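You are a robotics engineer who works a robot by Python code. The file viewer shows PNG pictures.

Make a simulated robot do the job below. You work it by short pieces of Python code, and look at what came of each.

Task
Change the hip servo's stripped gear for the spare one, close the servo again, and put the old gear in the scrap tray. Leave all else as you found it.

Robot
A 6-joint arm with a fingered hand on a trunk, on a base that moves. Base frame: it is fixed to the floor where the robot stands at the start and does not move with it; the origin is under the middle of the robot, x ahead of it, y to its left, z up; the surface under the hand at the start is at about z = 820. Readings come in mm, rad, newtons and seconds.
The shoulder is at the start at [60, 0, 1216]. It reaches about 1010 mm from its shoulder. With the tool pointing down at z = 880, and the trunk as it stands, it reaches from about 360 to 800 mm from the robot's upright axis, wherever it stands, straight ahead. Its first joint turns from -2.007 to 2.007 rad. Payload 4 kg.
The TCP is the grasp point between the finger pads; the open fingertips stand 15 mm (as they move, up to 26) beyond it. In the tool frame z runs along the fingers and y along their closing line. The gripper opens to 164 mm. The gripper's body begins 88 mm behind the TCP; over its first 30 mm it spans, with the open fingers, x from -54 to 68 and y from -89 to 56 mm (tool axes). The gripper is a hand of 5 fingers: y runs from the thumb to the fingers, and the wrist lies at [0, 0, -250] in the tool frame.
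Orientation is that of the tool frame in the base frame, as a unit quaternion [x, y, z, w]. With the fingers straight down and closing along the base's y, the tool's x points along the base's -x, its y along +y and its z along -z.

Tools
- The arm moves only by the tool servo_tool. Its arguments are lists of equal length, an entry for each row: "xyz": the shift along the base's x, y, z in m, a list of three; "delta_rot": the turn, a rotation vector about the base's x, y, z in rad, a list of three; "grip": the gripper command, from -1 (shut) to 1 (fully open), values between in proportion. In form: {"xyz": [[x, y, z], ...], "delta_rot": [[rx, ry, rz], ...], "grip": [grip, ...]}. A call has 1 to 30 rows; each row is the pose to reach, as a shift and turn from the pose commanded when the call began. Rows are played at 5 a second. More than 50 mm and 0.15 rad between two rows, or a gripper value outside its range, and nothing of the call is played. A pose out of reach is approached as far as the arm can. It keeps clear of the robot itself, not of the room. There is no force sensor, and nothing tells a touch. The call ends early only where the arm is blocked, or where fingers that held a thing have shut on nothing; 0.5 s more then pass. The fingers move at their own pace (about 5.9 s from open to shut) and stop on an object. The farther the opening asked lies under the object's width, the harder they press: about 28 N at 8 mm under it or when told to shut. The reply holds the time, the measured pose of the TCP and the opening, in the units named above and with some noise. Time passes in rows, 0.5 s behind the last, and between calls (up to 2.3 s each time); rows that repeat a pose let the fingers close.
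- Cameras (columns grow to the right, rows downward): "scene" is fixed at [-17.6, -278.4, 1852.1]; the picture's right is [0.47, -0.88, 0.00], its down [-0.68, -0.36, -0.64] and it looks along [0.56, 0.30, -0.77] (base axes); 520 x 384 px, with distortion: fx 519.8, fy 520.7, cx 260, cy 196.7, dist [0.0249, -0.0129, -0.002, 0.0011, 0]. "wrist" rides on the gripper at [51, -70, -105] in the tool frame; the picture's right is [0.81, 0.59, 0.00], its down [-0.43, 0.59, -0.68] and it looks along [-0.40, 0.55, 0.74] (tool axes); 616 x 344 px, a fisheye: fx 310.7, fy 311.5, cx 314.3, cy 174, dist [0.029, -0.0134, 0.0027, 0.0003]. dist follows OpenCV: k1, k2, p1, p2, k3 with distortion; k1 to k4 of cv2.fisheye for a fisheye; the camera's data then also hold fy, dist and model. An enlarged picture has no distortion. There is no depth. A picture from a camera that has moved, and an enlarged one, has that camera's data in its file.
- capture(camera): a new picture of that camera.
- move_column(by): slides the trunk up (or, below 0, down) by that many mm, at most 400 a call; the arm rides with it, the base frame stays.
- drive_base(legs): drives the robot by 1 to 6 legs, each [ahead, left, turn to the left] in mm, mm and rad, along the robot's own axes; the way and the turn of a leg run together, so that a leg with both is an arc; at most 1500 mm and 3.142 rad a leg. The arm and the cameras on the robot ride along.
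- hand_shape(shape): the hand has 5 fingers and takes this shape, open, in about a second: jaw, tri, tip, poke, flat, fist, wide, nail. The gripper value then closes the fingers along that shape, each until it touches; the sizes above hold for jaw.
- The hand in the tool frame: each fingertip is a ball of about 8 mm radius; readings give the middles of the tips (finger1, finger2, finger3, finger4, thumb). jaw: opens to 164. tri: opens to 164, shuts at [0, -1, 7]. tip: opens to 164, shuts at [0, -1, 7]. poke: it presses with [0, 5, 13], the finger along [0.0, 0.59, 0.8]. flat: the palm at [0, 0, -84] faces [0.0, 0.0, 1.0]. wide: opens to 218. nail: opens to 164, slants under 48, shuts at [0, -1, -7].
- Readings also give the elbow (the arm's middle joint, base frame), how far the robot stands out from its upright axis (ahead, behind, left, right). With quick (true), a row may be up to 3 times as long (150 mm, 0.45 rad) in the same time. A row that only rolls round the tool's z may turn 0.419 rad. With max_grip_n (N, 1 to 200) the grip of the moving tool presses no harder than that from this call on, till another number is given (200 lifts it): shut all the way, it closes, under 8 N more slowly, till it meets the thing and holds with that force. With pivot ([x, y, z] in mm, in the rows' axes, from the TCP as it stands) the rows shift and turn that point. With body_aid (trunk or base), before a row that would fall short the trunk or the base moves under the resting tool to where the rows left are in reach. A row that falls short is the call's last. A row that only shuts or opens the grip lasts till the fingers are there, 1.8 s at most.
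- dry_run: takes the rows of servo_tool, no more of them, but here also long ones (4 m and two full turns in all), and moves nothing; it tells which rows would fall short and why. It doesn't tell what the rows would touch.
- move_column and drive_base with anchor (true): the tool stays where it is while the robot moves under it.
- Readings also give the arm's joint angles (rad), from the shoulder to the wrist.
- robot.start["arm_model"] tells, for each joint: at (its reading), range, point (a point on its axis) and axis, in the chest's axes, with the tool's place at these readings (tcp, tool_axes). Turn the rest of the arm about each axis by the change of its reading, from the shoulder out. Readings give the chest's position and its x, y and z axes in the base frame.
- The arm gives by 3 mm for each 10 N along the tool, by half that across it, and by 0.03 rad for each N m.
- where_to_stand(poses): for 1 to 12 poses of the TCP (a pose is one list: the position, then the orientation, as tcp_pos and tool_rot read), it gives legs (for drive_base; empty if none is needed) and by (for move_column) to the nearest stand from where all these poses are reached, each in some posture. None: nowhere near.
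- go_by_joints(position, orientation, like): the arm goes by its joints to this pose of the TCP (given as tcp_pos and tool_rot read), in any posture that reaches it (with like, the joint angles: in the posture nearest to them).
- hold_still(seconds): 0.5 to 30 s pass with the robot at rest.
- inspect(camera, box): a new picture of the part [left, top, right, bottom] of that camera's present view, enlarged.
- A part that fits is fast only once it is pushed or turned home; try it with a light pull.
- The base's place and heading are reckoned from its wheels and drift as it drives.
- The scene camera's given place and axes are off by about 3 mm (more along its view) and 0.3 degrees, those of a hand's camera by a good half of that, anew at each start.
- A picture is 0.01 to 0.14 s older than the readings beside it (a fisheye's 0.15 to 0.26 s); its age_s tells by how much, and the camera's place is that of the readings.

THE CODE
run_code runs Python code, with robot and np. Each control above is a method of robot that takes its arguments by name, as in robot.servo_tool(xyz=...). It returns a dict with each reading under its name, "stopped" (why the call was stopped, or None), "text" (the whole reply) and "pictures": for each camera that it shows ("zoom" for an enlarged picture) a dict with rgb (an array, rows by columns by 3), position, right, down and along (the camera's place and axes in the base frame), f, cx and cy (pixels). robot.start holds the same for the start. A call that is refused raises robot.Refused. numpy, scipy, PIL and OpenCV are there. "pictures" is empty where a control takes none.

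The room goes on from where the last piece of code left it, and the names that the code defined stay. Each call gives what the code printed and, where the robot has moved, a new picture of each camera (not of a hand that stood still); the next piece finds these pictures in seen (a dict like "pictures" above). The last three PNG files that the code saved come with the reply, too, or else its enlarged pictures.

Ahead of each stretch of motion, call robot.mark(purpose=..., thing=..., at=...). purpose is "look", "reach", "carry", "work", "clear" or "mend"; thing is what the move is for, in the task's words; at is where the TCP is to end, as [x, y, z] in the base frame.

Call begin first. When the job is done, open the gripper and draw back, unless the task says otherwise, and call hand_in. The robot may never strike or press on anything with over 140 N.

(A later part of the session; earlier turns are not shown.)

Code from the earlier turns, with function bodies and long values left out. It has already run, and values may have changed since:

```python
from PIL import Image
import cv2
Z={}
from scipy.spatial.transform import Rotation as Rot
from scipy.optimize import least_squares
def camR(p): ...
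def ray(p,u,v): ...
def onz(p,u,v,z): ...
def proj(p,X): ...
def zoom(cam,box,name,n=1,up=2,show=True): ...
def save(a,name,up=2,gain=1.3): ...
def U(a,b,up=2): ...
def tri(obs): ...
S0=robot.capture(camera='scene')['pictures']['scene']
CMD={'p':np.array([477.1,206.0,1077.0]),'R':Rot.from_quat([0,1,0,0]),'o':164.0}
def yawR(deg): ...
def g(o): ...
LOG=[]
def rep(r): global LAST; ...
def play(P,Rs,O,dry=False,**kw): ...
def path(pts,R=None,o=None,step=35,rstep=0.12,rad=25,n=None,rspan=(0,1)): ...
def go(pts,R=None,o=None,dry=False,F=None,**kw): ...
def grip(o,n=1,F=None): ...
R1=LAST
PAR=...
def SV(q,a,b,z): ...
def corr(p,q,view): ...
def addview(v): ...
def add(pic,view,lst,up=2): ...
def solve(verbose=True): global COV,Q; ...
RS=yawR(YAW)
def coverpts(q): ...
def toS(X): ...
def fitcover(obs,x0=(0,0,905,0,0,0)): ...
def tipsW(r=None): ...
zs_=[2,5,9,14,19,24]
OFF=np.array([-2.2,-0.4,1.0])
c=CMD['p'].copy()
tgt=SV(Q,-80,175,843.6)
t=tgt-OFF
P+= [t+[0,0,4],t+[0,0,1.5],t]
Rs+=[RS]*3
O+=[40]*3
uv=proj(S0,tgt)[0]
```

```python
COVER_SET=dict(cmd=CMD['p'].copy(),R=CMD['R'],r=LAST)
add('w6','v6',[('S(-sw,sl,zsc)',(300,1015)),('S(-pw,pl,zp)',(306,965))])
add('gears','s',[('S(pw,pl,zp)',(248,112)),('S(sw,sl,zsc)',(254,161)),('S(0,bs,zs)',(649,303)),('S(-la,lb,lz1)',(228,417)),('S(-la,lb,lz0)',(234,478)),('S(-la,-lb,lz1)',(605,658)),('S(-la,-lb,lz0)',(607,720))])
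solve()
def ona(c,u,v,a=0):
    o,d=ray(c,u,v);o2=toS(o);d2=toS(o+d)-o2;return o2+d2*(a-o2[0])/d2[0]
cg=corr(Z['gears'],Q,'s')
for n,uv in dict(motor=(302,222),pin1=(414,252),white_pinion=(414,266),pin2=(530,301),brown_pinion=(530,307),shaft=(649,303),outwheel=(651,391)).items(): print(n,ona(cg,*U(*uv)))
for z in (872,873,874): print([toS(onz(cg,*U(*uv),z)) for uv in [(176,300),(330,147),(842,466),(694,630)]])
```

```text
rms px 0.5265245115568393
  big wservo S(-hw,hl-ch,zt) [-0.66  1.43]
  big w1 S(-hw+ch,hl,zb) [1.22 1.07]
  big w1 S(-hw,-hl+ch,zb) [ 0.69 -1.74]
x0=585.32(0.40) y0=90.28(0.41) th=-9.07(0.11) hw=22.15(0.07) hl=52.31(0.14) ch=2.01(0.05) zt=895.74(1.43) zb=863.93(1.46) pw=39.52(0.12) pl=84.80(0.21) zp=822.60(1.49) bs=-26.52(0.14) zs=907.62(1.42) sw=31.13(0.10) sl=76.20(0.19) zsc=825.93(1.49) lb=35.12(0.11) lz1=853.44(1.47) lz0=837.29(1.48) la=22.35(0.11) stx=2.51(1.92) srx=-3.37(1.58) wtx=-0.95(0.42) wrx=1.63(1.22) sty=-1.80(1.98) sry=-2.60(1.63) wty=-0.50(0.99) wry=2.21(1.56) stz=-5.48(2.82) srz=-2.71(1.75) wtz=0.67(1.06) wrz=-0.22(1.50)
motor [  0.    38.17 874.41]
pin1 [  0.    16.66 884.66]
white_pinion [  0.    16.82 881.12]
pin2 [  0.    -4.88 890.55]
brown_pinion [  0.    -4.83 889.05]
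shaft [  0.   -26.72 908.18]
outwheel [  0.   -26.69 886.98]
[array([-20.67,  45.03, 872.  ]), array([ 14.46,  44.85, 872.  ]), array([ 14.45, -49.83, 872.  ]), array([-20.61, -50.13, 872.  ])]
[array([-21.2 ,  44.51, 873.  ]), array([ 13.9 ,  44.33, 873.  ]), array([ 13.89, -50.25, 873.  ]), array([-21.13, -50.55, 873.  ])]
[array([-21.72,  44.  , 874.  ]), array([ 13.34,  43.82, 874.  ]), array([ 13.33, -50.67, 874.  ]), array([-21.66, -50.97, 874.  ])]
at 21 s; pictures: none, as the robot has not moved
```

```python
PAR['zp']=(824,0.7)
for k in list(PAR):
    if k[0]=='v': PAR[k]=(0,.4) if k[-2]=='t' else (0,1.5)
def addview(v):
    for c in 'xyz': PAR.setdefault(v+'t'+c,(0,.4));PAR.setdefault(v+'r'+c,(0,1.5))
solve()
print({k:round(v,2) for k,v in Q.items() if k[0]=='v'})
def canvas(pic,up=2,gain=1.3):
    a=np.clip(Z[pic]['rgb'].astype(float)*gain,0,255).astype(np.uint8)
    return cv2.resize(a,None,fx=up,fy=up,interpolation=cv2.INTER_CUBIC)
def poly(im,c,X,col=(255,255,0),up=2,closed=True):
    uv=(proj(c,X)+.5)*up-.5
    cv2.polylines(im,[np.round(uv*16).astype(np.int32)],closed,col,1,cv2.LINE_AA,4)
def ball(im,c,X,r=8,col=(255,255,0),up=2):
    d=X-c['position'];d/=np.linalg.norm(d);e=np.cross(d,[0,0,1]);e/=np.linalg.norm(e);f=np.cross(d,e)
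    t=np.linspace(0,2*np.pi,40)[:,None]
    for rr in (r,.2): poly(im,c,X+rr*(np.cos(t)*e+np.sin(t)*f),col,up)
for pic,v,r in(('w1','v1',R1),('s1','s',R1),('w3','v3',LOG[4][3])):
    im=canvas(pic);c=corr(Z[pic],Q,v)
    for X in tipsW(r): ball(im,c,X)
    Image.fromarray(im).save('o_'+pic+'.png')
```

```text
rms px 0.5079654829930713
  big wservo S(-hw,hl-ch,zt) [-0.58  1.39]
  big w1 S(-hw+ch,hl,zb) [1.17 1.09]
  big w1 S(-hw,-hl+ch,zb) [ 0.66 -1.65]
x0=585.17(0.50) y0=90.57(0.50) th=-9.07(0.12) hw=22.09(0.07) hl=52.18(0.14) ch=2.01(0.05) zt=896.76(0.66) zb=865.04(0.68) pw=39.44(0.12) pl=84.62(0.21) zp=823.82(0.65) bs=-26.46(0.14) zs=908.59(0.68) sw=31.07(0.10) sl=76.04(0.19) zsc=827.16(0.68) lb=35.04(0.11) lz1=854.55(0.70) lz0=838.45(0.70) la=22.28(0.11) stx=2.11(1.95) srx=-3.72(1.61) wtx=-0.89(0.50) wrx=1.90(1.35) sty=-1.90(1.96) sry=-2.58(1.68) wty=-0.09(0.63) wry=1.96(1.71) stz=-3.61(2.77) srz=-2.64(1.91) wtz=0.10(0.64) wrz=-0.14(1.69)
{'v0tx': np.float64(-0.02), 'v0rx': np.float64(0.33), 'v0ty': np.float64(0.24), 'v0ry': np.float64(-0.83), 'v0tz': np.float64(-0.19), 'v0rz': np.float64(1.83), 'v1tx': np.float64(-0.03), 'v1rx': np.float64(-1.58), 'v1ty': np.float64(-1.16), 'v1ry': np.float64(0.4), 'v1tz': np.float64(-0.01), 'v1rz': np.float64(-1.12), 'v2tx': np.float64(-0.02), 'v2rx': np.float64(0.65), 'v2ty': np.float64(0.35), 'v2ry': np.float64(0.44), 'v2tz': np.float64(0.65), 'v2rz': np.float64(-0.5), 'v3tx': np.float64(-0.19), 'v3rx': np.float64(-0.3), 'v3ty': np.float64(-0.05), 'v3ry': np.float64(-0.43), 'v3tz': np.float64(-0.33), 'v3rz': np.float64(0.25), 'v5tx': np.float64(0.64), 'v5rx': np.float64(-0.39), 'v5ty': np.float64(-0.4), 'v5ry': np.float64(-0.08), 'v5tz': np.float64(0.17), 'v5rz': np.float64(-0.55), 'v6tx': np.float64(-0.32), 'v6rx': np.float64(1.84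), 'v6ty': np.float64(0.67), 'v6ry': np.float64(0.99), 'v6tz': np.float64(-0.16), 'v6rz': np.float64(0.23)}
at 21 s; pictures: o_w1.png, o_s1.png, o_w3.png
```

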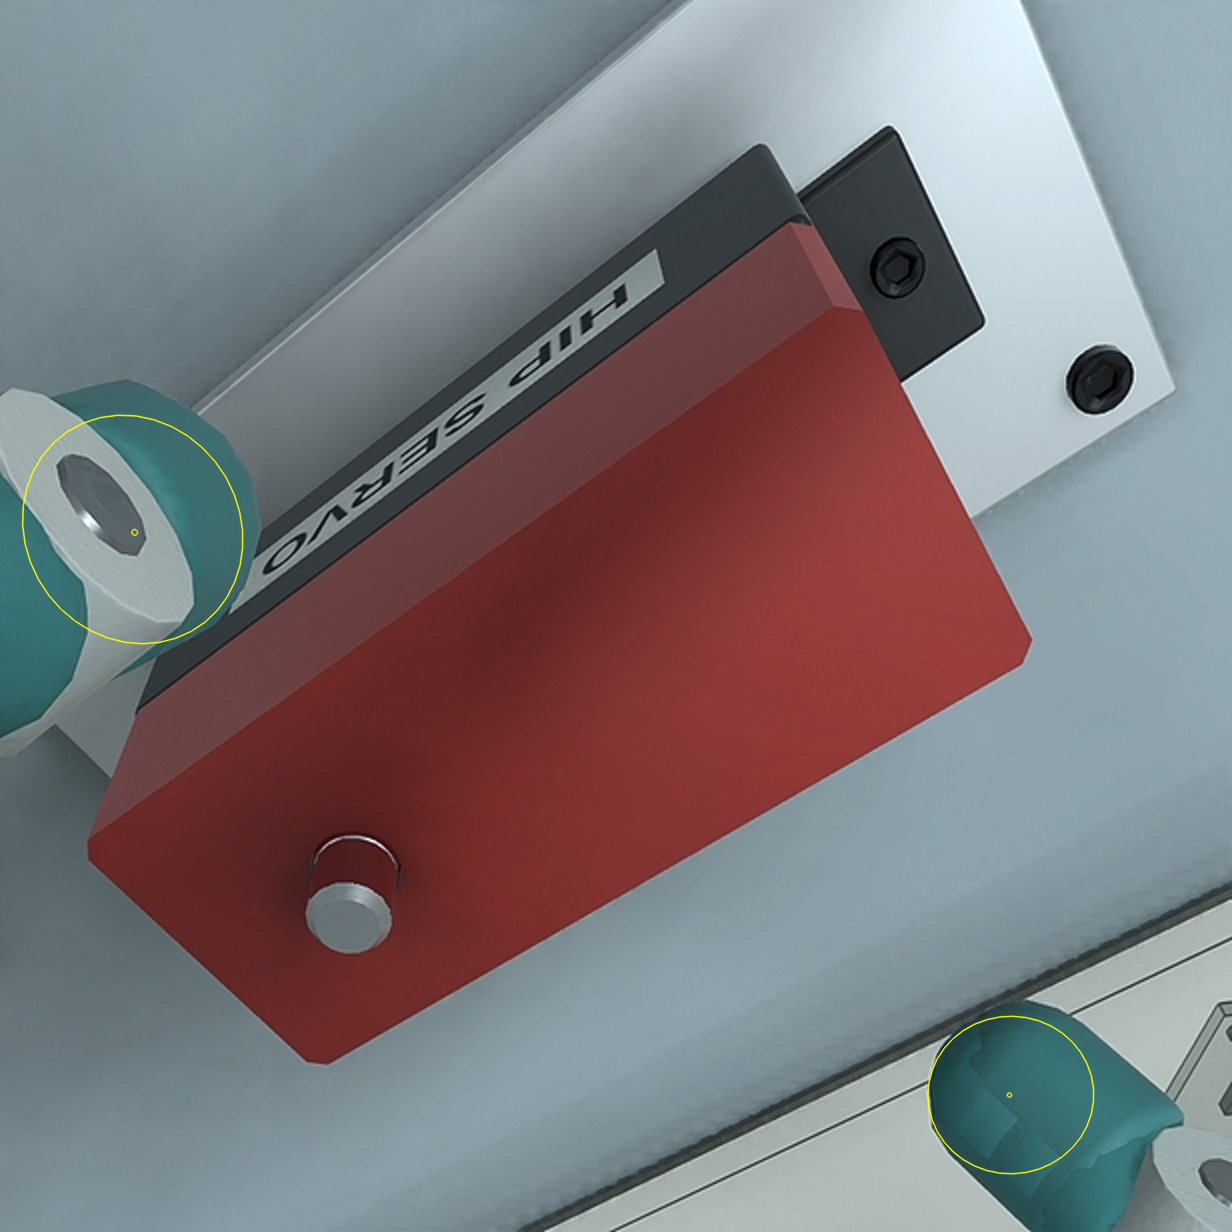

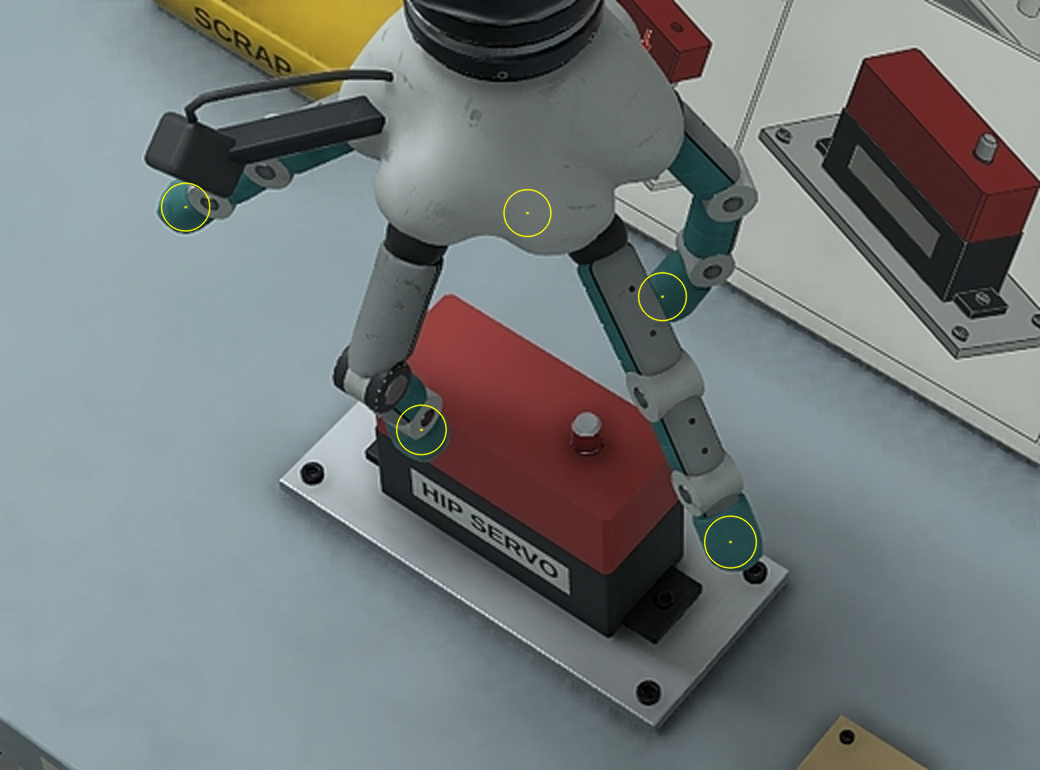

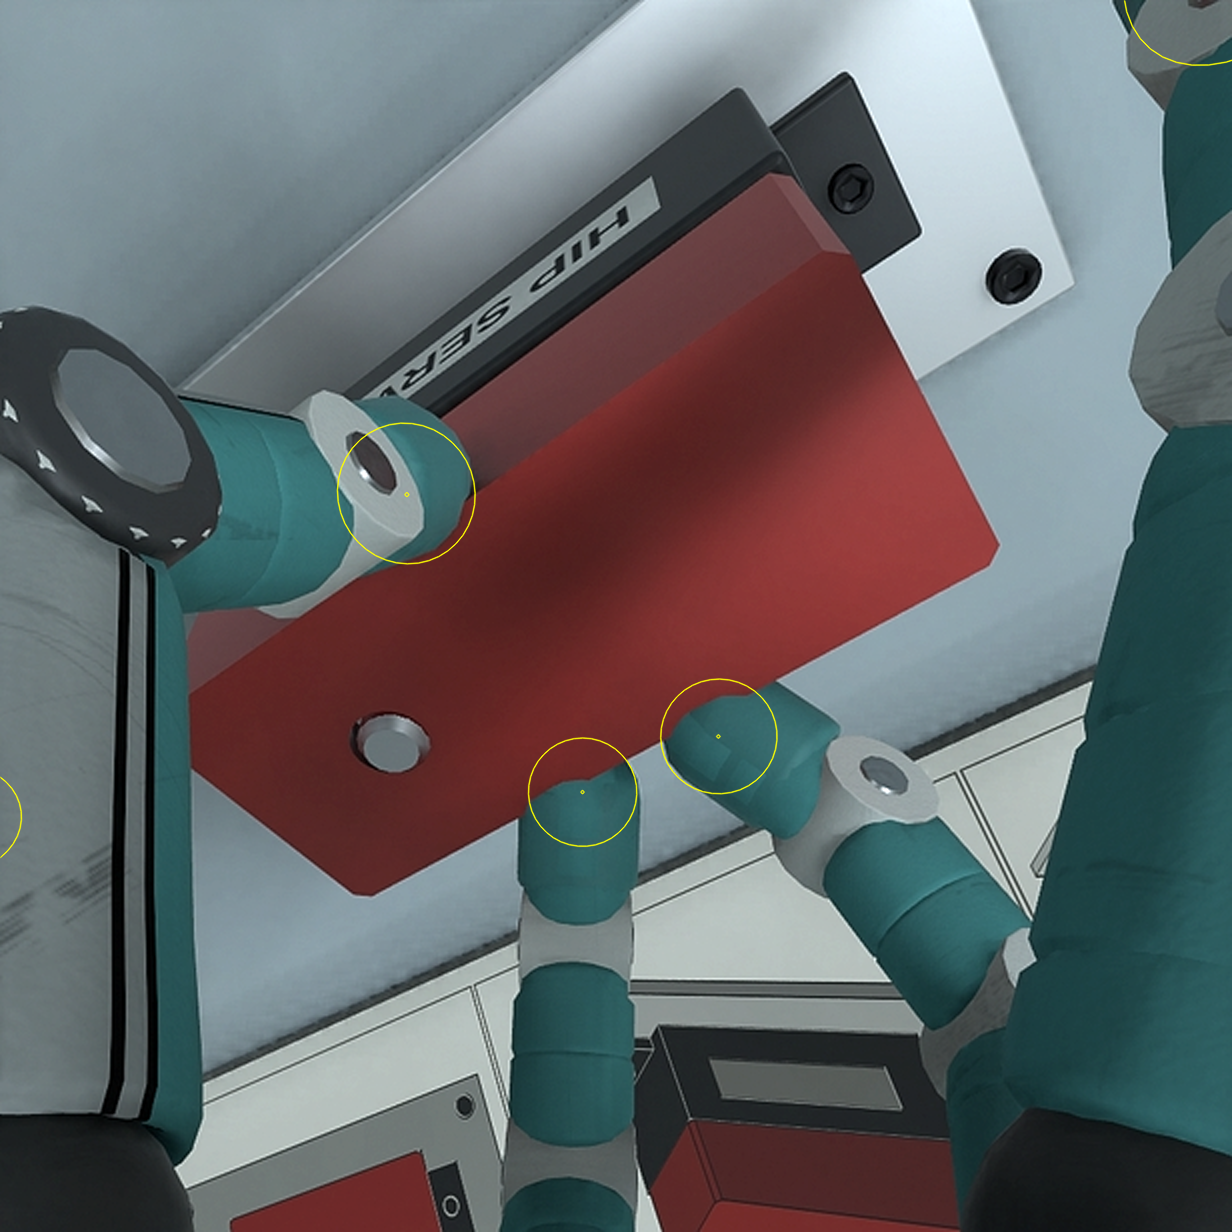

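```python
c=CMD['p'].copy()
robot.mark(purpose='clear',thing="the hip servo's cover",at=(c+OFF+[0,0,45]).round(1).tolist())
grip(64)
OFF=np.array([-2.0,-0.2,1.0])
tgt=SV(Q,0.7,Q['bs'],905.5)
robot.mark(purpose='reach',thing="the output gear",at=tgt.round(1).tolist())
t=tgt-OFF
P,Rs,O=path([[c[0],c[1],955],[t[0],t[1],955],t+[0,0,24]],rad=45,step=38)
O=[64 if i<3 else 30 for i in range(len(P))]
print(np.c_[np.array(P),O])
play(P,Rs,O)
p=zoom('wrist',[250,20,410,180],'w7',n=4)
p=zoom('scene',[212,214,272,262],'s7',n=4)
```

```text
t 22.9 stop None cmd [535.17 276.24 842.6 ] tcp [533.7, 277.1, 844.0] d [-1.47  0.86  1.4 ] drot(mrad) [-2.82  0.22 -2.53] open 64.3
  tips [[112.4, -37.6, -11.1], [24.6, 32.2, 7.6], [-22.9, 32.2, 6.1], [-113.3, -37.1, -10.8], [-0.2, -40.4, 6.8]] chest [0.6, 1.9, 1215.9]
[[535.17 276.24 851.23  64.  ]
 [535.17 276.24 877.11  64.  ]
 [535.22 276.02 914.72  64.  ]
 [538.77 260.54 947.59  30.  ]
 [546.94 224.9  955.    30.  ]
 [555.42 187.9  955.    30.  ]
 [563.9  150.89 955.    30.  ]
 [572.38 113.89 955.    30.  ]
 [580.79  77.22 954.99  30.  ]
 [583.7   64.53 937.13  30.  ]
 [583.7   64.53 928.5   30.  ]]
t 25.6 stop None cmd [583.7   64.53 928.5 ] tcp [580.8, 64.0, 931.3] d [-2.9  -0.53  2.8 ] drot(mrad) [-1.3   1.52 -2.53] open 30.0
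  tips [[112.4, -37.6, -11.1], [14.5, 18.5, 6.8], [-13.7, 18.8, 7.2], [-111.5, -35.6, -9.5], [0.2, -23.6, 6.0]] chest [3.1, 0.9, 1215.1]
at 26 s; pictures: scene, wrist, w7.png, s7.png
```

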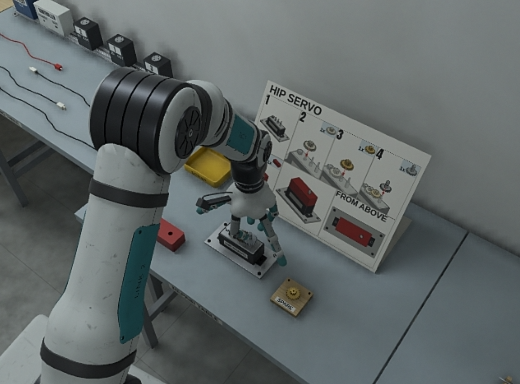

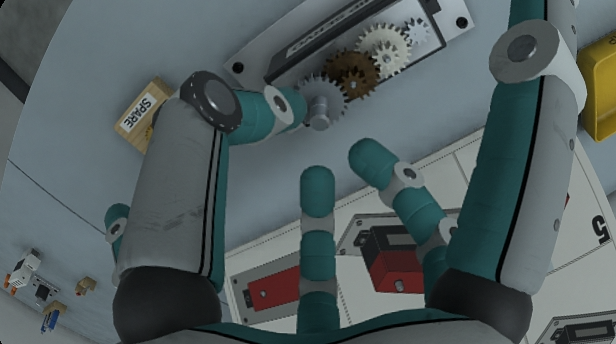

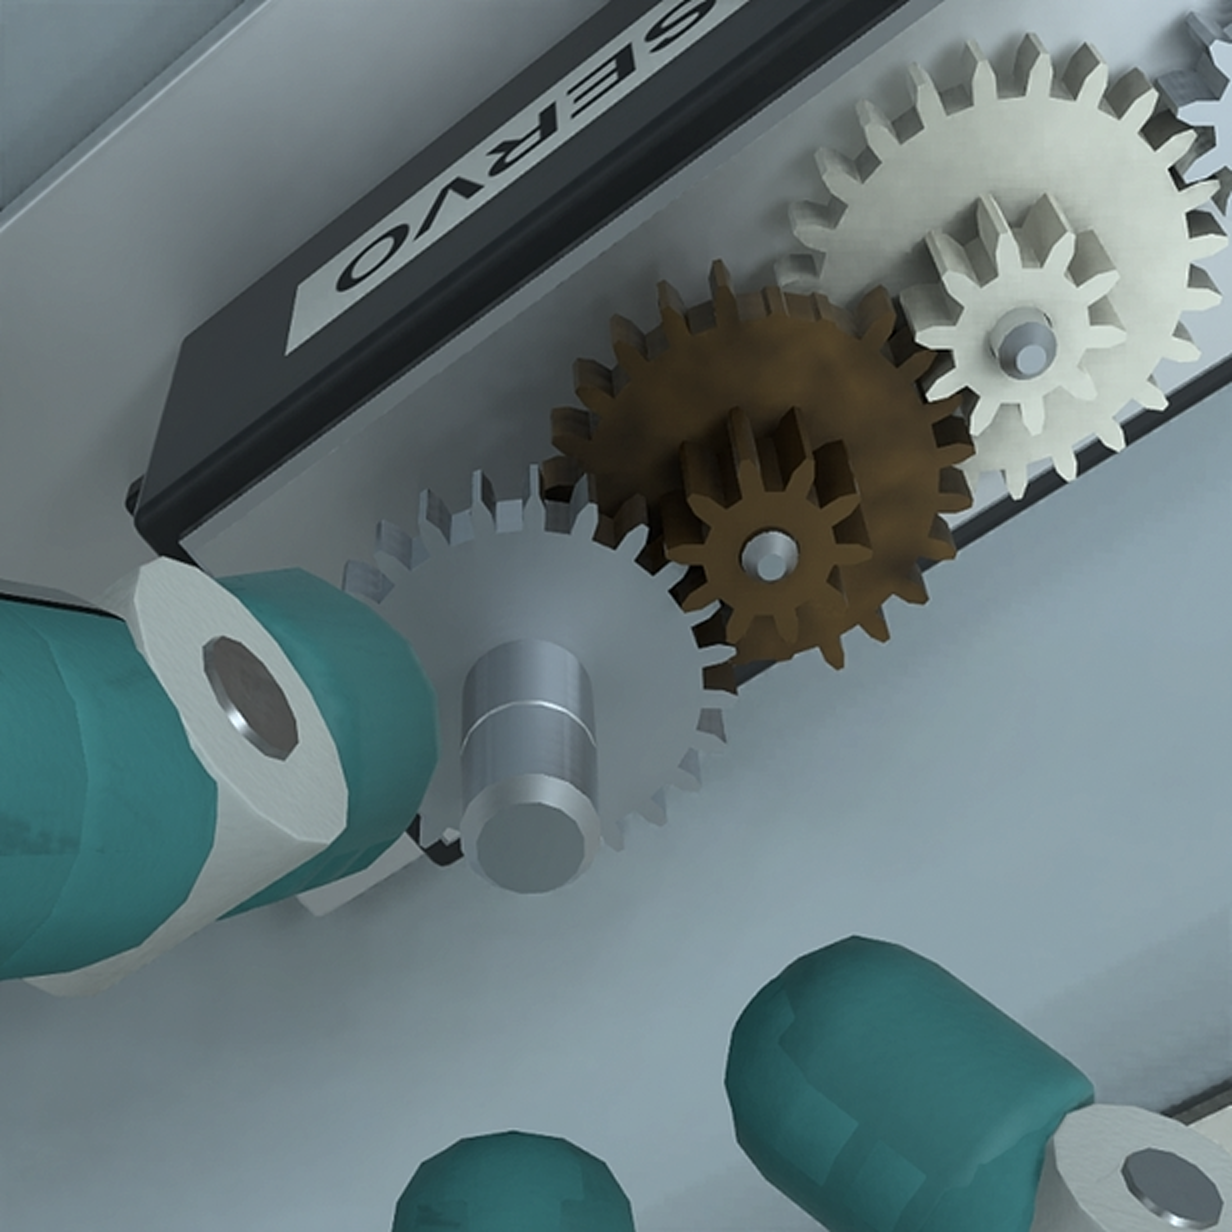

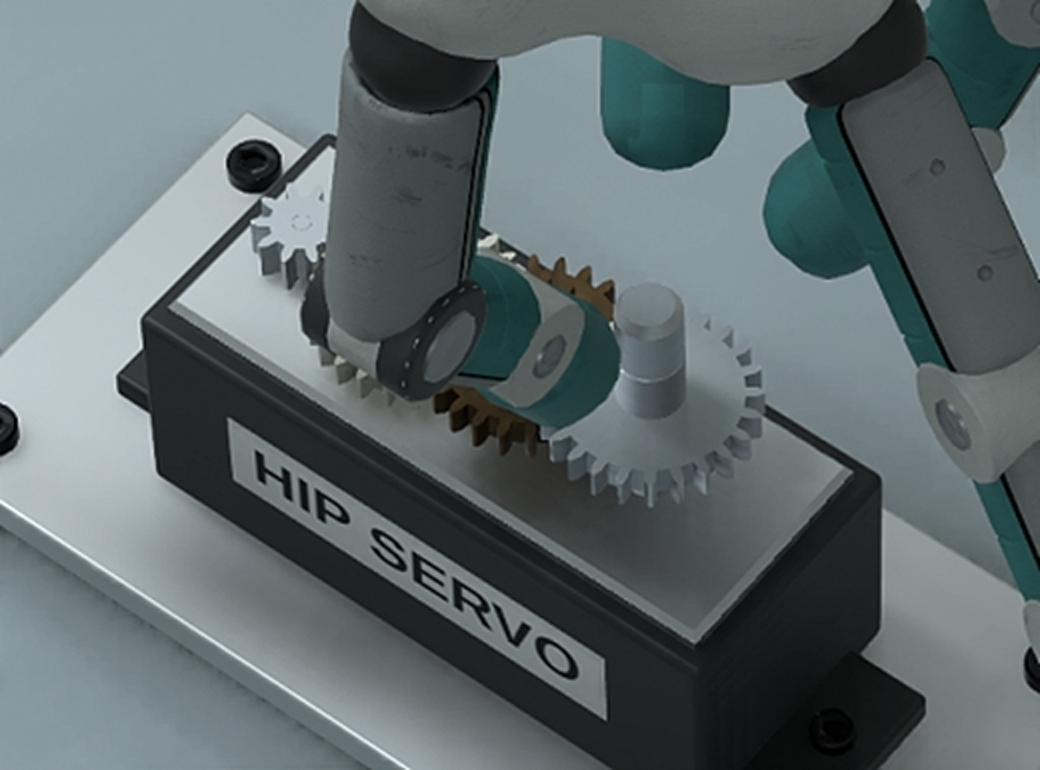

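```python
R7=LAST
p=zoom('wrist',[220,0,490,170],'w7b',n=4)
PAR.update(b1=(16.6,3),b2=(-4.9,3),z1=(885,5),z2=(891,5),Rw=(16.25,.5),Rp=(7.5,.5),zw1=(876,5),zp1=(882,5),zw2=(881,5),zp2=(890,5),zw3=(887,5),
  pw1=(0,30),pp1=(0,30),pw2=(0,30),pp2=(0,30),pw3=(0,30))
add('gears','s',[('S(0,b1,z1)',(414,252)),('S(0,b2,z2)',(530,301))])
add('w7','v7',[('S(0,b1,z1)',(1031,359)),('S(0,b2,z2)',(771,564)),('S(0,bs,zs)',(531,847)),('S(-la,-lb,lz1)',(285,355)),('S(-la,-lb,lz0)',(298,286))])
solve()
c7=corr(Z['w7'],Q,'v7')
TT=dict(w1=([(795,232),(825,177),(868,129),(922,91),(980,66),(1040,58),(1098,66),(1150,93),(1191,133),(1217,184),(1225,240),(1219,298),(1198,355),(1164,406),(1120,448),(1069,480),(1017,498)],24,876),
p1=([(917,337),(945,275),(1003,234),(1068,234),(1114,274),(1123,336),(1091,396),(1034,432),(973,431),(928,394)],10,882),
w2=([(556,443),(583,392),(622,347),(671,313),(724,293),(881,319),(971,450),(971,504),(955,555),(925,601),(885,639),(837,668)],24,881),
p2=([(669,554),(692,497),(745,462),(808,460),(857,494),(872,551),(845,608),(792,643),(732,643),(685,609)],10,890),
w3=([(426,519),(480,500),(535,497),(590,506),(644,529),(683,568),(717,606),(736,650)],24,887))
def fitring(c,uvs,n,z):
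    P=np.array([toS(onz(c,*U(*uv),z)) for uv in uvs])[:,:2]
    s=least_squares(lambda x:np.linalg.norm(P-x[:2],axis=1)-x[2],np.r_[P.mean(0),10]).x
    an=np.arctan2(P[:,1]-s[1],P[:,0]-s[0]);ph=np.degrees(np.angle(np.exp(1j*n*an).mean()))/n
    return s,ph
for k,(uvs,n,z) in TT.items():
    s0,_=fitring(c7,uvs,n,z);s1,_=fitring(c7,uvs,n,z+1);z2=z-s0[0]/(s1[0]-s0[0])
    print(k,round(z2,2),fitring(c7,uvs,n,z2))
```

```text
rms px 0.4966792992189619
  big w1 S(-hw+ch,hl,zb) [1.17 1.12]
  big w1 S(-hw,-hl+ch,zb) [ 0.6  -1.66]
x0=585.00(0.49) y0=90.62(0.49) th=-9.14(0.12) hw=22.09(0.07) hl=52.18(0.14) ch=2.01(0.05) zt=896.72(0.65) zb=865.00(0.67) pw=39.43(0.12) pl=84.64(0.21) zp=823.80(0.65) bs=-26.42(0.12) zs=908.55(0.66) sw=31.06(0.10) sl=76.06(0.19) zsc=827.14(0.67) lb=35.05(0.10) lz1=854.52(0.68) lz0=838.54(0.68) la=22.32(0.11) stx=1.59(1.91) srx=-3.74(1.58) wtx=-0.81(0.49) wrx=2.20(1.33) sty=-1.72(1.92) sry=-2.99(1.66) wty=-0.13(0.61) wry=1.96(1.68) stz=-3.73(2.73) srz=-3.72(1.89) wtz=0.15(0.63) wrz=-0.93(1.67) b1=16.55(0.13) b2=-4.96(0.12) z1=886.11(0.69) z2=891.47(0.67) Rw=16.25(0.50) Rp=7.50(0.50) zw1=876.00(5.00) zp1=882.00(5.00) zw2=881.00(5.00) zp2=890.00(5.00) zw3=887.00(5.00) pw1=-0.00(30.00) pp1=0.00(30.00) pw2=0.00(30.00) pp2=0.00(30.00) pw3=0.00(30.00)
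w1 874.5 (array([ 0.  , 16.47, 16.05]), np.float64(-7.036718060132768))
p1 882.1 (array([-0.  , 16.54,  7.29]), np.float64(17.919075498297858))
w2 881.41 (array([ 0.  , -5.03, 15.85]), np.float64(-7.329876086179426))
p2 890.0 (array([ 0.  , -4.92,  7.33]), np.float64(-17.401222335811493))
w3 888.57 (array([  0.  , -27.14,  16.77]), np.float64(6.731639845610938))
at 26 s; pictures: w7b.png
```

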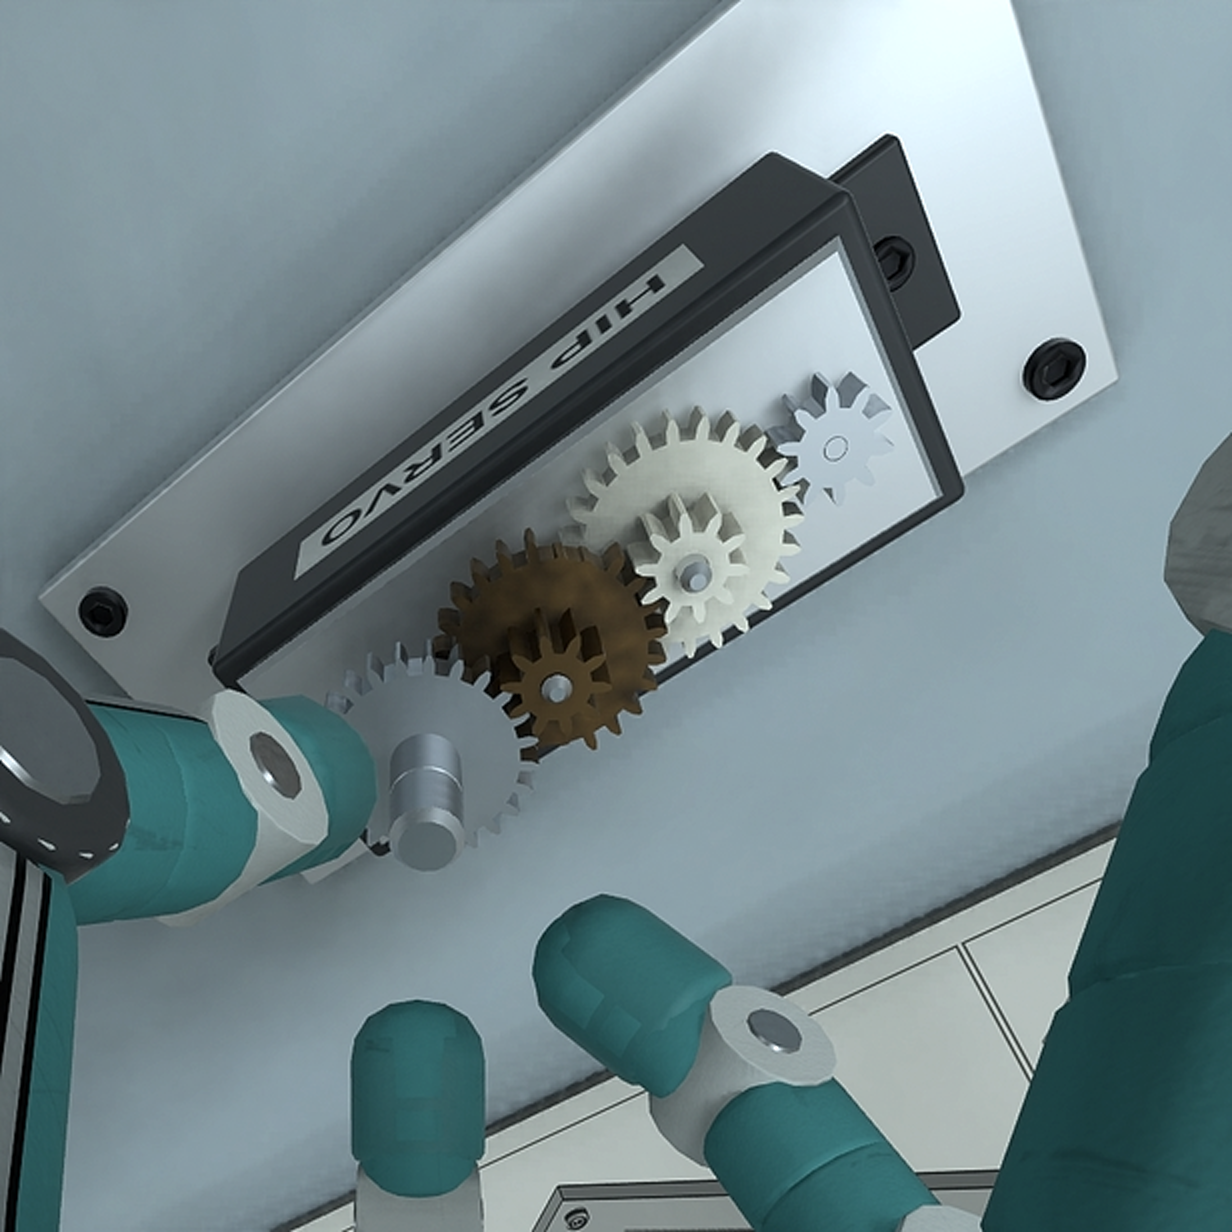

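```python
add('w7b','v7',[('S(-pw,-pl,zp)',(38,598)),('S(-sw,-sl,zsc)',(101,616)),('S(sw,sl,zsc)',(1057,373)),('S(pw,pl,zp)',(1119,379)),('S(-la,lb,lz1)',(705,267)),('S(-la,lb,lz0)',(682,244))])
for k in ['Rw','Rp','zw1','zp1','zw2','zp2','zw3','pw1','pp1','pw2','pp2','pw3']: PAR.pop(k)
solve()
def tcpvis(pic,c,r=None):
    r=r or LAST
    c0=corr(Z[pic],Q,'none')
    Rr=camR(c).T@camR(c0)
    return c['position']+Rr@(np.array(r['tcp_pos'])-c0['position']),Rot.from_matrix(Rr)*Rot.from_quat(r['tool_rot'])
print('tcp by sight',toS(tcpvis('w7',corr(Z['w7'],Q,'v7'))[0]),'read',toS(LAST['tcp_pos']))
OFF=np.array([-2.6,-0.5,1.6])
tgt=SV(Q,0.7,Q['bs'],906.3)
robot.mark(purpose='reach',thing="the output gear",at=tgt.round(1).tolist())
go([tgt-OFF],o=20,n=4)
print(toS(LAST['tcp_pos']))
p=zoom('wrist',[250,50,410,210],'w8',n=2)
p=zoom('scene',[212,214,272,262],'s8',n=2)
```

```text
rms px 0.488147981393918
  big w1 S(-hw+ch,hl,zb) [1.14 1.11]
  big w1 S(-hw,-hl+ch,zb) [ 0.56 -1.67]
x0=585.02(0.49) y0=90.71(0.49) th=-9.14(0.12) hw=22.08(0.07) hl=52.16(0.13) ch=2.00(0.05) zt=896.69(0.65) zb=864.98(0.67) pw=39.47(0.12) pl=84.66(0.20) zp=823.83(0.64) bs=-26.40(0.12) zs=908.49(0.66) sw=31.06(0.10) sl=76.05(0.18) zsc=827.18(0.66) lb=35.02(0.10) lz1=854.46(0.67) lz0=838.45(0.68) la=22.29(0.10) stx=1.35(1.86) srx=-4.08(1.50) wtx=-0.79(0.48) wrx=2.12(1.29) sty=-1.34(1.84) sry=-3.11(1.63) wty=-0.15(0.61) wry=1.67(1.62) stz=-3.52(2.70) srz=-3.64(1.88) wtz=0.19(0.62) wrz=-1.09(1.65) b1=16.55(0.11) b2=-4.94(0.10) z1=886.07(0.67) z2=891.42(0.67)
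tcp by sight [  1.11 -26.7  931.35] read [  0.08 -27.04 931.3 ]
t 26.9 stop None cmd [584.11  65.03 904.7 ] tcp [582.4, 64.6, 907.0] d [-1.71 -0.43  2.3 ] drot(mrad) [-2.82  0.22 -2.53] open 18.1
  tips [[111.9, -37.0, -10.2], [10.3, 13.6, 6.0], [-11.3, 13.5, 7.7], [-108.6, -34.7, -7.2], [0.1, -17.5, 7.6]] chest [3.2, 0.8, 1215.1]
[  1.56 -26.2  907.  ]
at 27 s; pictures: scene, wrist, w8.png, s8.png
```

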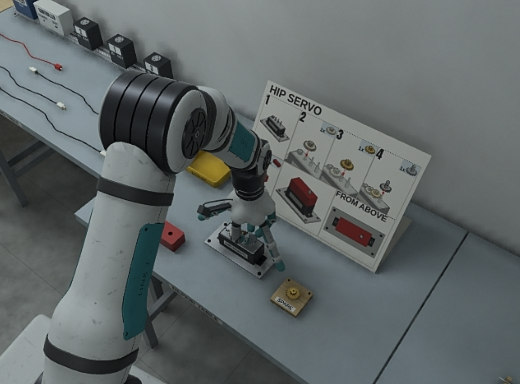

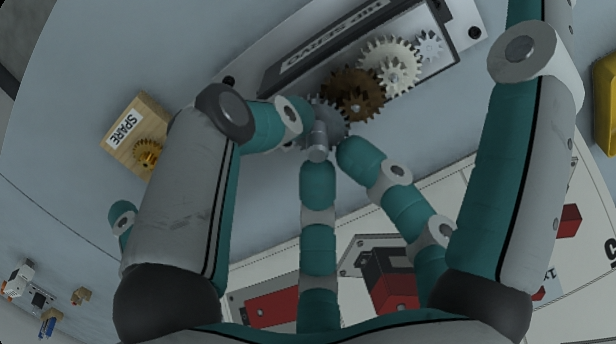

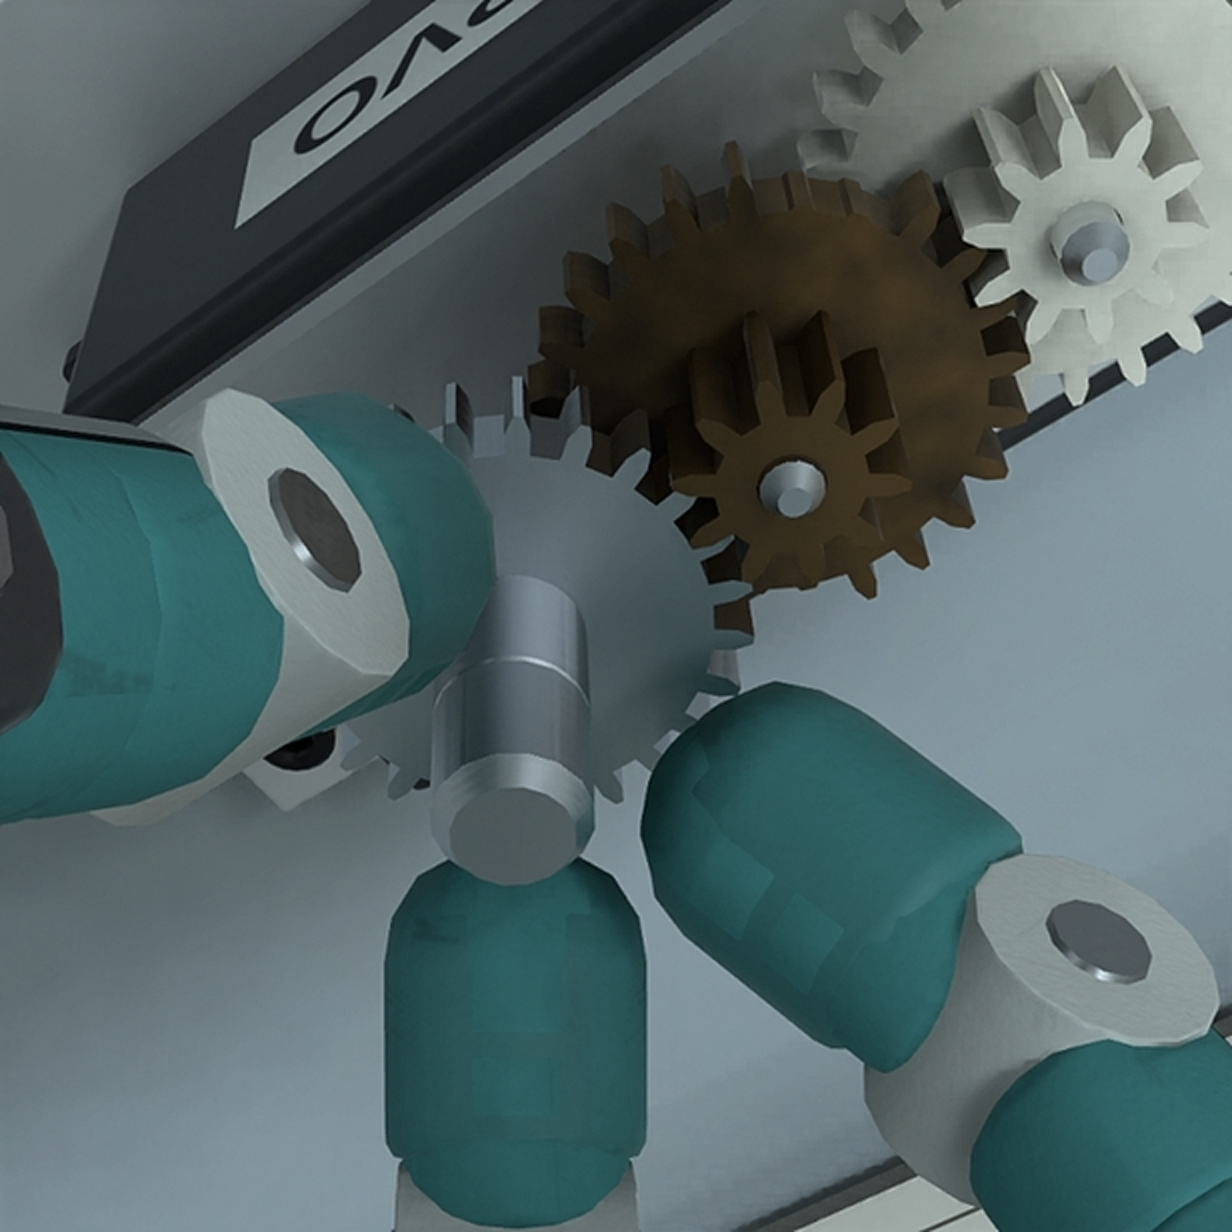

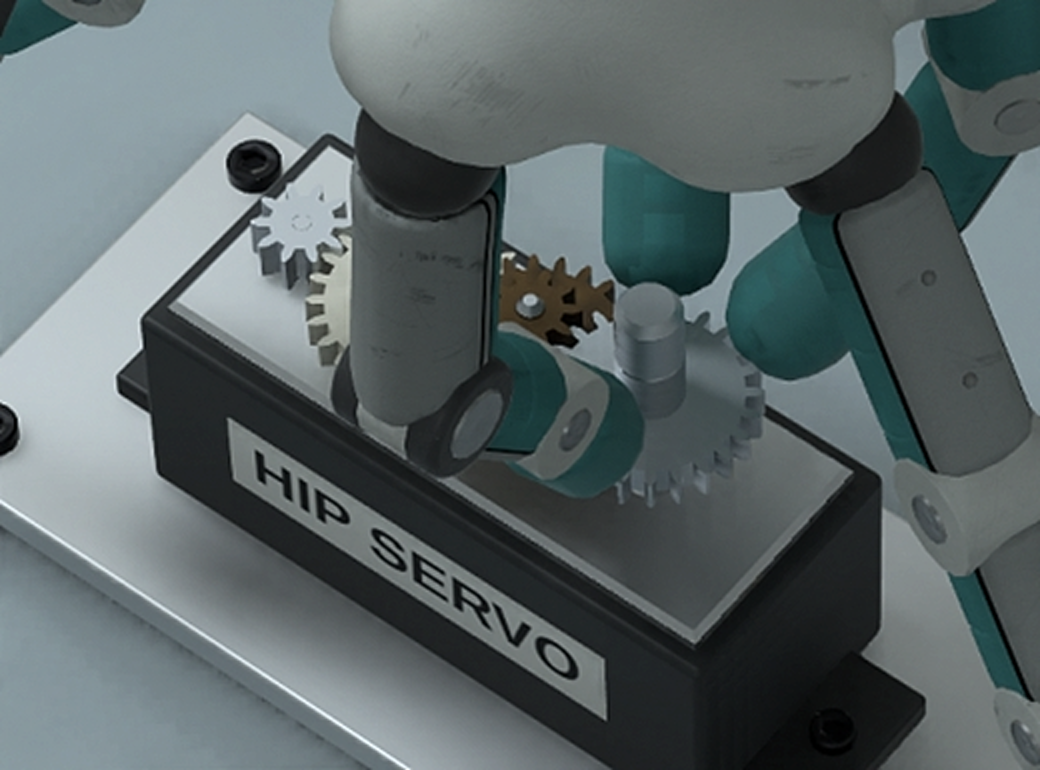

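```python
def SVv(P):
    P=np.atleast_2d(P);return Rot.from_euler('z',Q['th'],degrees=True).apply(P)+[Q['x0'],Q['y0'],0]
def gray(c): return c['rgb'].astype(np.float32).mean(2)
def rect(c,ctr,e1,e2,half,res=0.1,color=False):
    n=int(round(half/res));t=np.arange(-n,n+1)*res;A,B=np.meshgrid(t,t)
    P=np.array(ctr)+A.reshape(-1,1)*e1+B.reshape(-1,1)*e2
    uv=proj(c,SVv(P)).astype(np.float32).reshape(2*n+1,2*n+1,2);h,w=c['rgb'].shape[:2]
    ok=uv[...,0].min()>=0 and uv[...,1].min()>=0 and uv[...,0].max()<w and uv[...,1].max()<h
    return cv2.remap(c['rgb'] if color else gray(c),uv[...,0],uv[...,1],cv2.INTER_CUBIC),ok
ea,eb,ez=np.eye(3)
c7b=corr(Z['w7b'],Q,'v7');cg=corr(Z['gears'],Q,'s')
d1=toS(tri([(c7b,U(836,252)),(cg,U(176,300))])[0]);d2=toS(tri([(c7b,U(933,501)),(cg,U(330,147))])[0]);print('deck',d1,d2)
FEAT=[((-Q['la'],b,846.5),eb,ez,5.5) for b in(-33,-25,-15,-5,5,15,25,33)]+[((0,Q['b1'],Q['z1']),ea,eb,1.6),((0,Q['b2'],Q['z2']),ea,eb,1.6),((0,Q['b1']+21.5,875.2),ea,eb,3),(d1,ea,eb,2.5),(d2,ea,eb,2.5),(d1*[1,-1,1],ea,eb,2.5)]
FEAT+=[((i*Q['sw'],j*Q['sl'],Q['zsc']-1.5),ea,eb,5.5) for i in(-1,1) for j in(-1,1)]+[((i*Q['pw'],j*Q['pl'],Q['zp']),ea,eb,3) for i in(-1,1) for j in(-1,1)]
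def shifted(p,x):
    q=dict(Q);q.update({'vv'+k:v for k,v in zip(['tx','ty','tz','rx','ry','rz'],x)});return corr(p,q,'vv')
def locate(pics,thr=.88,verbose=True):
    x=np.zeros(6)
    for it in range(2):
        M=[]
        for pic in pics:
            c=shifted(Z[pic],x)
            for i,(ctr,e1,e2,h) in enumerate(FEAT):
                T,ok=rect(c7b,ctr,e1,e2,h);_,ok2=rect(c,ctr,e1,e2,h)
                if not(ok and ok2): continue
                I,_=rect(c,ctr,e1,e2,h+(4 if it==0 else 1.5))
                m=cv2.matchTemplate(I,T,cv2.TM_CCOEFF_NORMED);j,k=np.unravel_index(m.argmax(),m.shape);n=m.shape[0]//2
                if m.max()<thr or min(j,k)==0 or max(j,k)==2*n: continue
                sub=lambda a,b,c_:0.5*(a-c_)/(a-2*b+c_)
                d=((k-n+sub(*m[j,k-1:k+2]))*e1+(j-n+sub(*m[j-1:j+2,k]))*e2)*.1
                M.append((pic,i,SVv(ctr)[0],proj(c,SVv(np.array(ctr)+d))[0]))
        def res(x):
            cs={p:shifted(Z[p],x) for p in pics}
            return np.r_[np.concatenate([(proj(cs[p],X)[0]-uv)/Z[p]['f']*1500 for p,i,X,uv in M]),x/np.array([.6]*3+[1.5]*3)]
        s=least_squares(res,x,loss='cauchy' if it else 'soft_l1',f_scale=2);x=s.x
    if verbose: print('locate',x,[(m[1],round(float(np.hypot(*e)/1.5),1)) for m,e in zip(M,s.fun[:-6].reshape(-1,2))])
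    cs=[shifted(Z[p],x) for p in pics]
    t,Rt=tcpvis(pics[0],cs[0]);print('tcp by sight',toS(t),'read',toS(LAST['tcp_pos']),'cmd',toS(CMD['p']))
    return cs
p=zoom('wrist',[220,0,490,200],'w8b',n=2,show=False)
cs=locate(['w8','w8b'])
```

```text
deck [-17.99  47.46 868.11] [ 16.89  46.94 868.84]
locate [ 0.44  0.18  0.14  1.21 -1.43 -1.32] [(0, 0.3), (1, 0.4), (8, 0.5), (9, 0.9), (20, 0.1), (0, 0.3), (1, 0.3), (2, 0.2), (3, 0.2), (4, 0.1), (5, 0.1), (6, 0.1), (7, 0.2), (8, 0.2), (9, 0.6), (10, 0.2), (11, 0.4), (12, 1.9), (17, 0.0), (20, 0.3), (21, 0.2)]
tcp by sight [  2.23 -25.89 907.13] read [  1.56 -26.2  907.  ] cmd [  3.19 -25.5  904.7 ]
at 27 s; pictures: 101_zoom.png, 102_zoom.png
```

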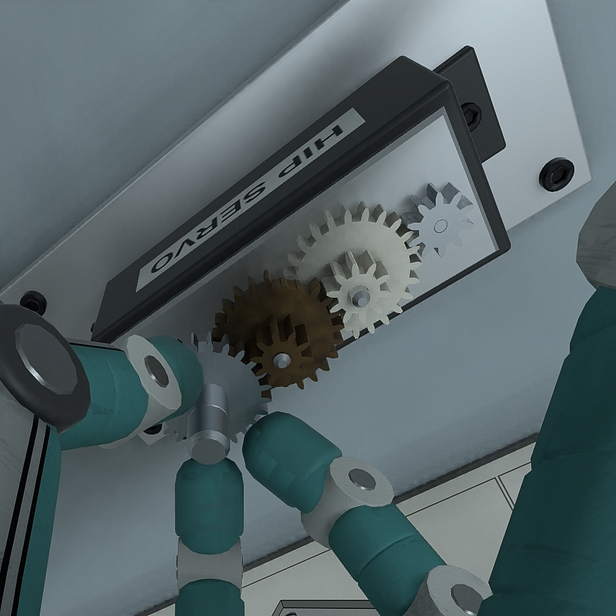

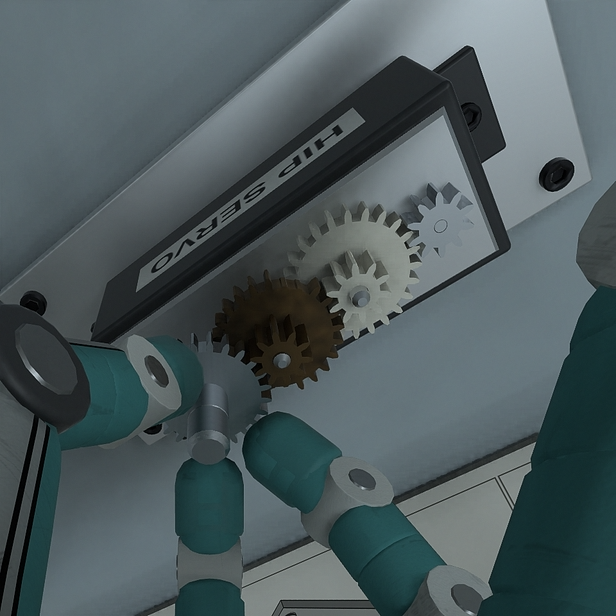

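```python
def dS(a,b,z): return SVv([a,b,z])[0]-SVv([0,0,0])[0]
def look(n,box=[250,50,410,210],sbox=[212,214,272,262],loc=True):
    zoom('wrist',[220,0,490,200],f'w{n}b',n=2,show=False);zoom('wrist',box,f'w{n}',n=3);zoom('scene',sbox,f's{n}',n=3)
    RR[n]=LAST
    CW[n]=locate([f'w{n}',f'w{n}b'],verbose=False)[0] if loc else corr(Z[f'w{n}'],Q,'none')
    CS[n]=corr(Z[f's{n}'],Q,'s')
CW={8:cs[0]};CS={};RR={}
play([CMD['p']+dS(-1.2,-0.4,-0.5)],[RS],[14],max_grip_n=8)
grip(0)
look(9)
```

```text
t 27.6 stop None cmd [582.87  64.83 904.2 ] tcp [581.5, 64.1, 907.2] d [-1.37 -0.73  3.  ] drot(mrad) [-2.82  0.22 -2.53] open 17.4
  tips [[111.9, -37.0, -10.2], [8.6, 13.1, 6.5], [-8.3, 10.9, 6.0], [-108.6, -34.7, -7.2], [0.5, -13.0, 4.9]] chest [3.2, 0.9, 1215.1]
t 29.1 stop None cmd [582.87  64.83 904.2 ] tcp [581.1, 64.0, 906.7] d [-1.77 -0.83  2.5 ] drot(mrad) [-2.82  0.22 -2.53] open 5.1
  tips [[103.4, -33.0, -2.7], [6.1, 9.2, 6.8], [-5.6, 7.9, 6.9], [-99.7, -32.4, -0.3], [0.1, -12.2, 7.2]] chest [3.2, 0.8, 1215.1]
tcp by sight [ -0.1  -26.37 907.26] read [  0.38 -26.99 906.7 ] cmd [  1.99 -25.9  904.2 ]
at 29 s; pictures: scene, wrist, w9.png, s9.png
```

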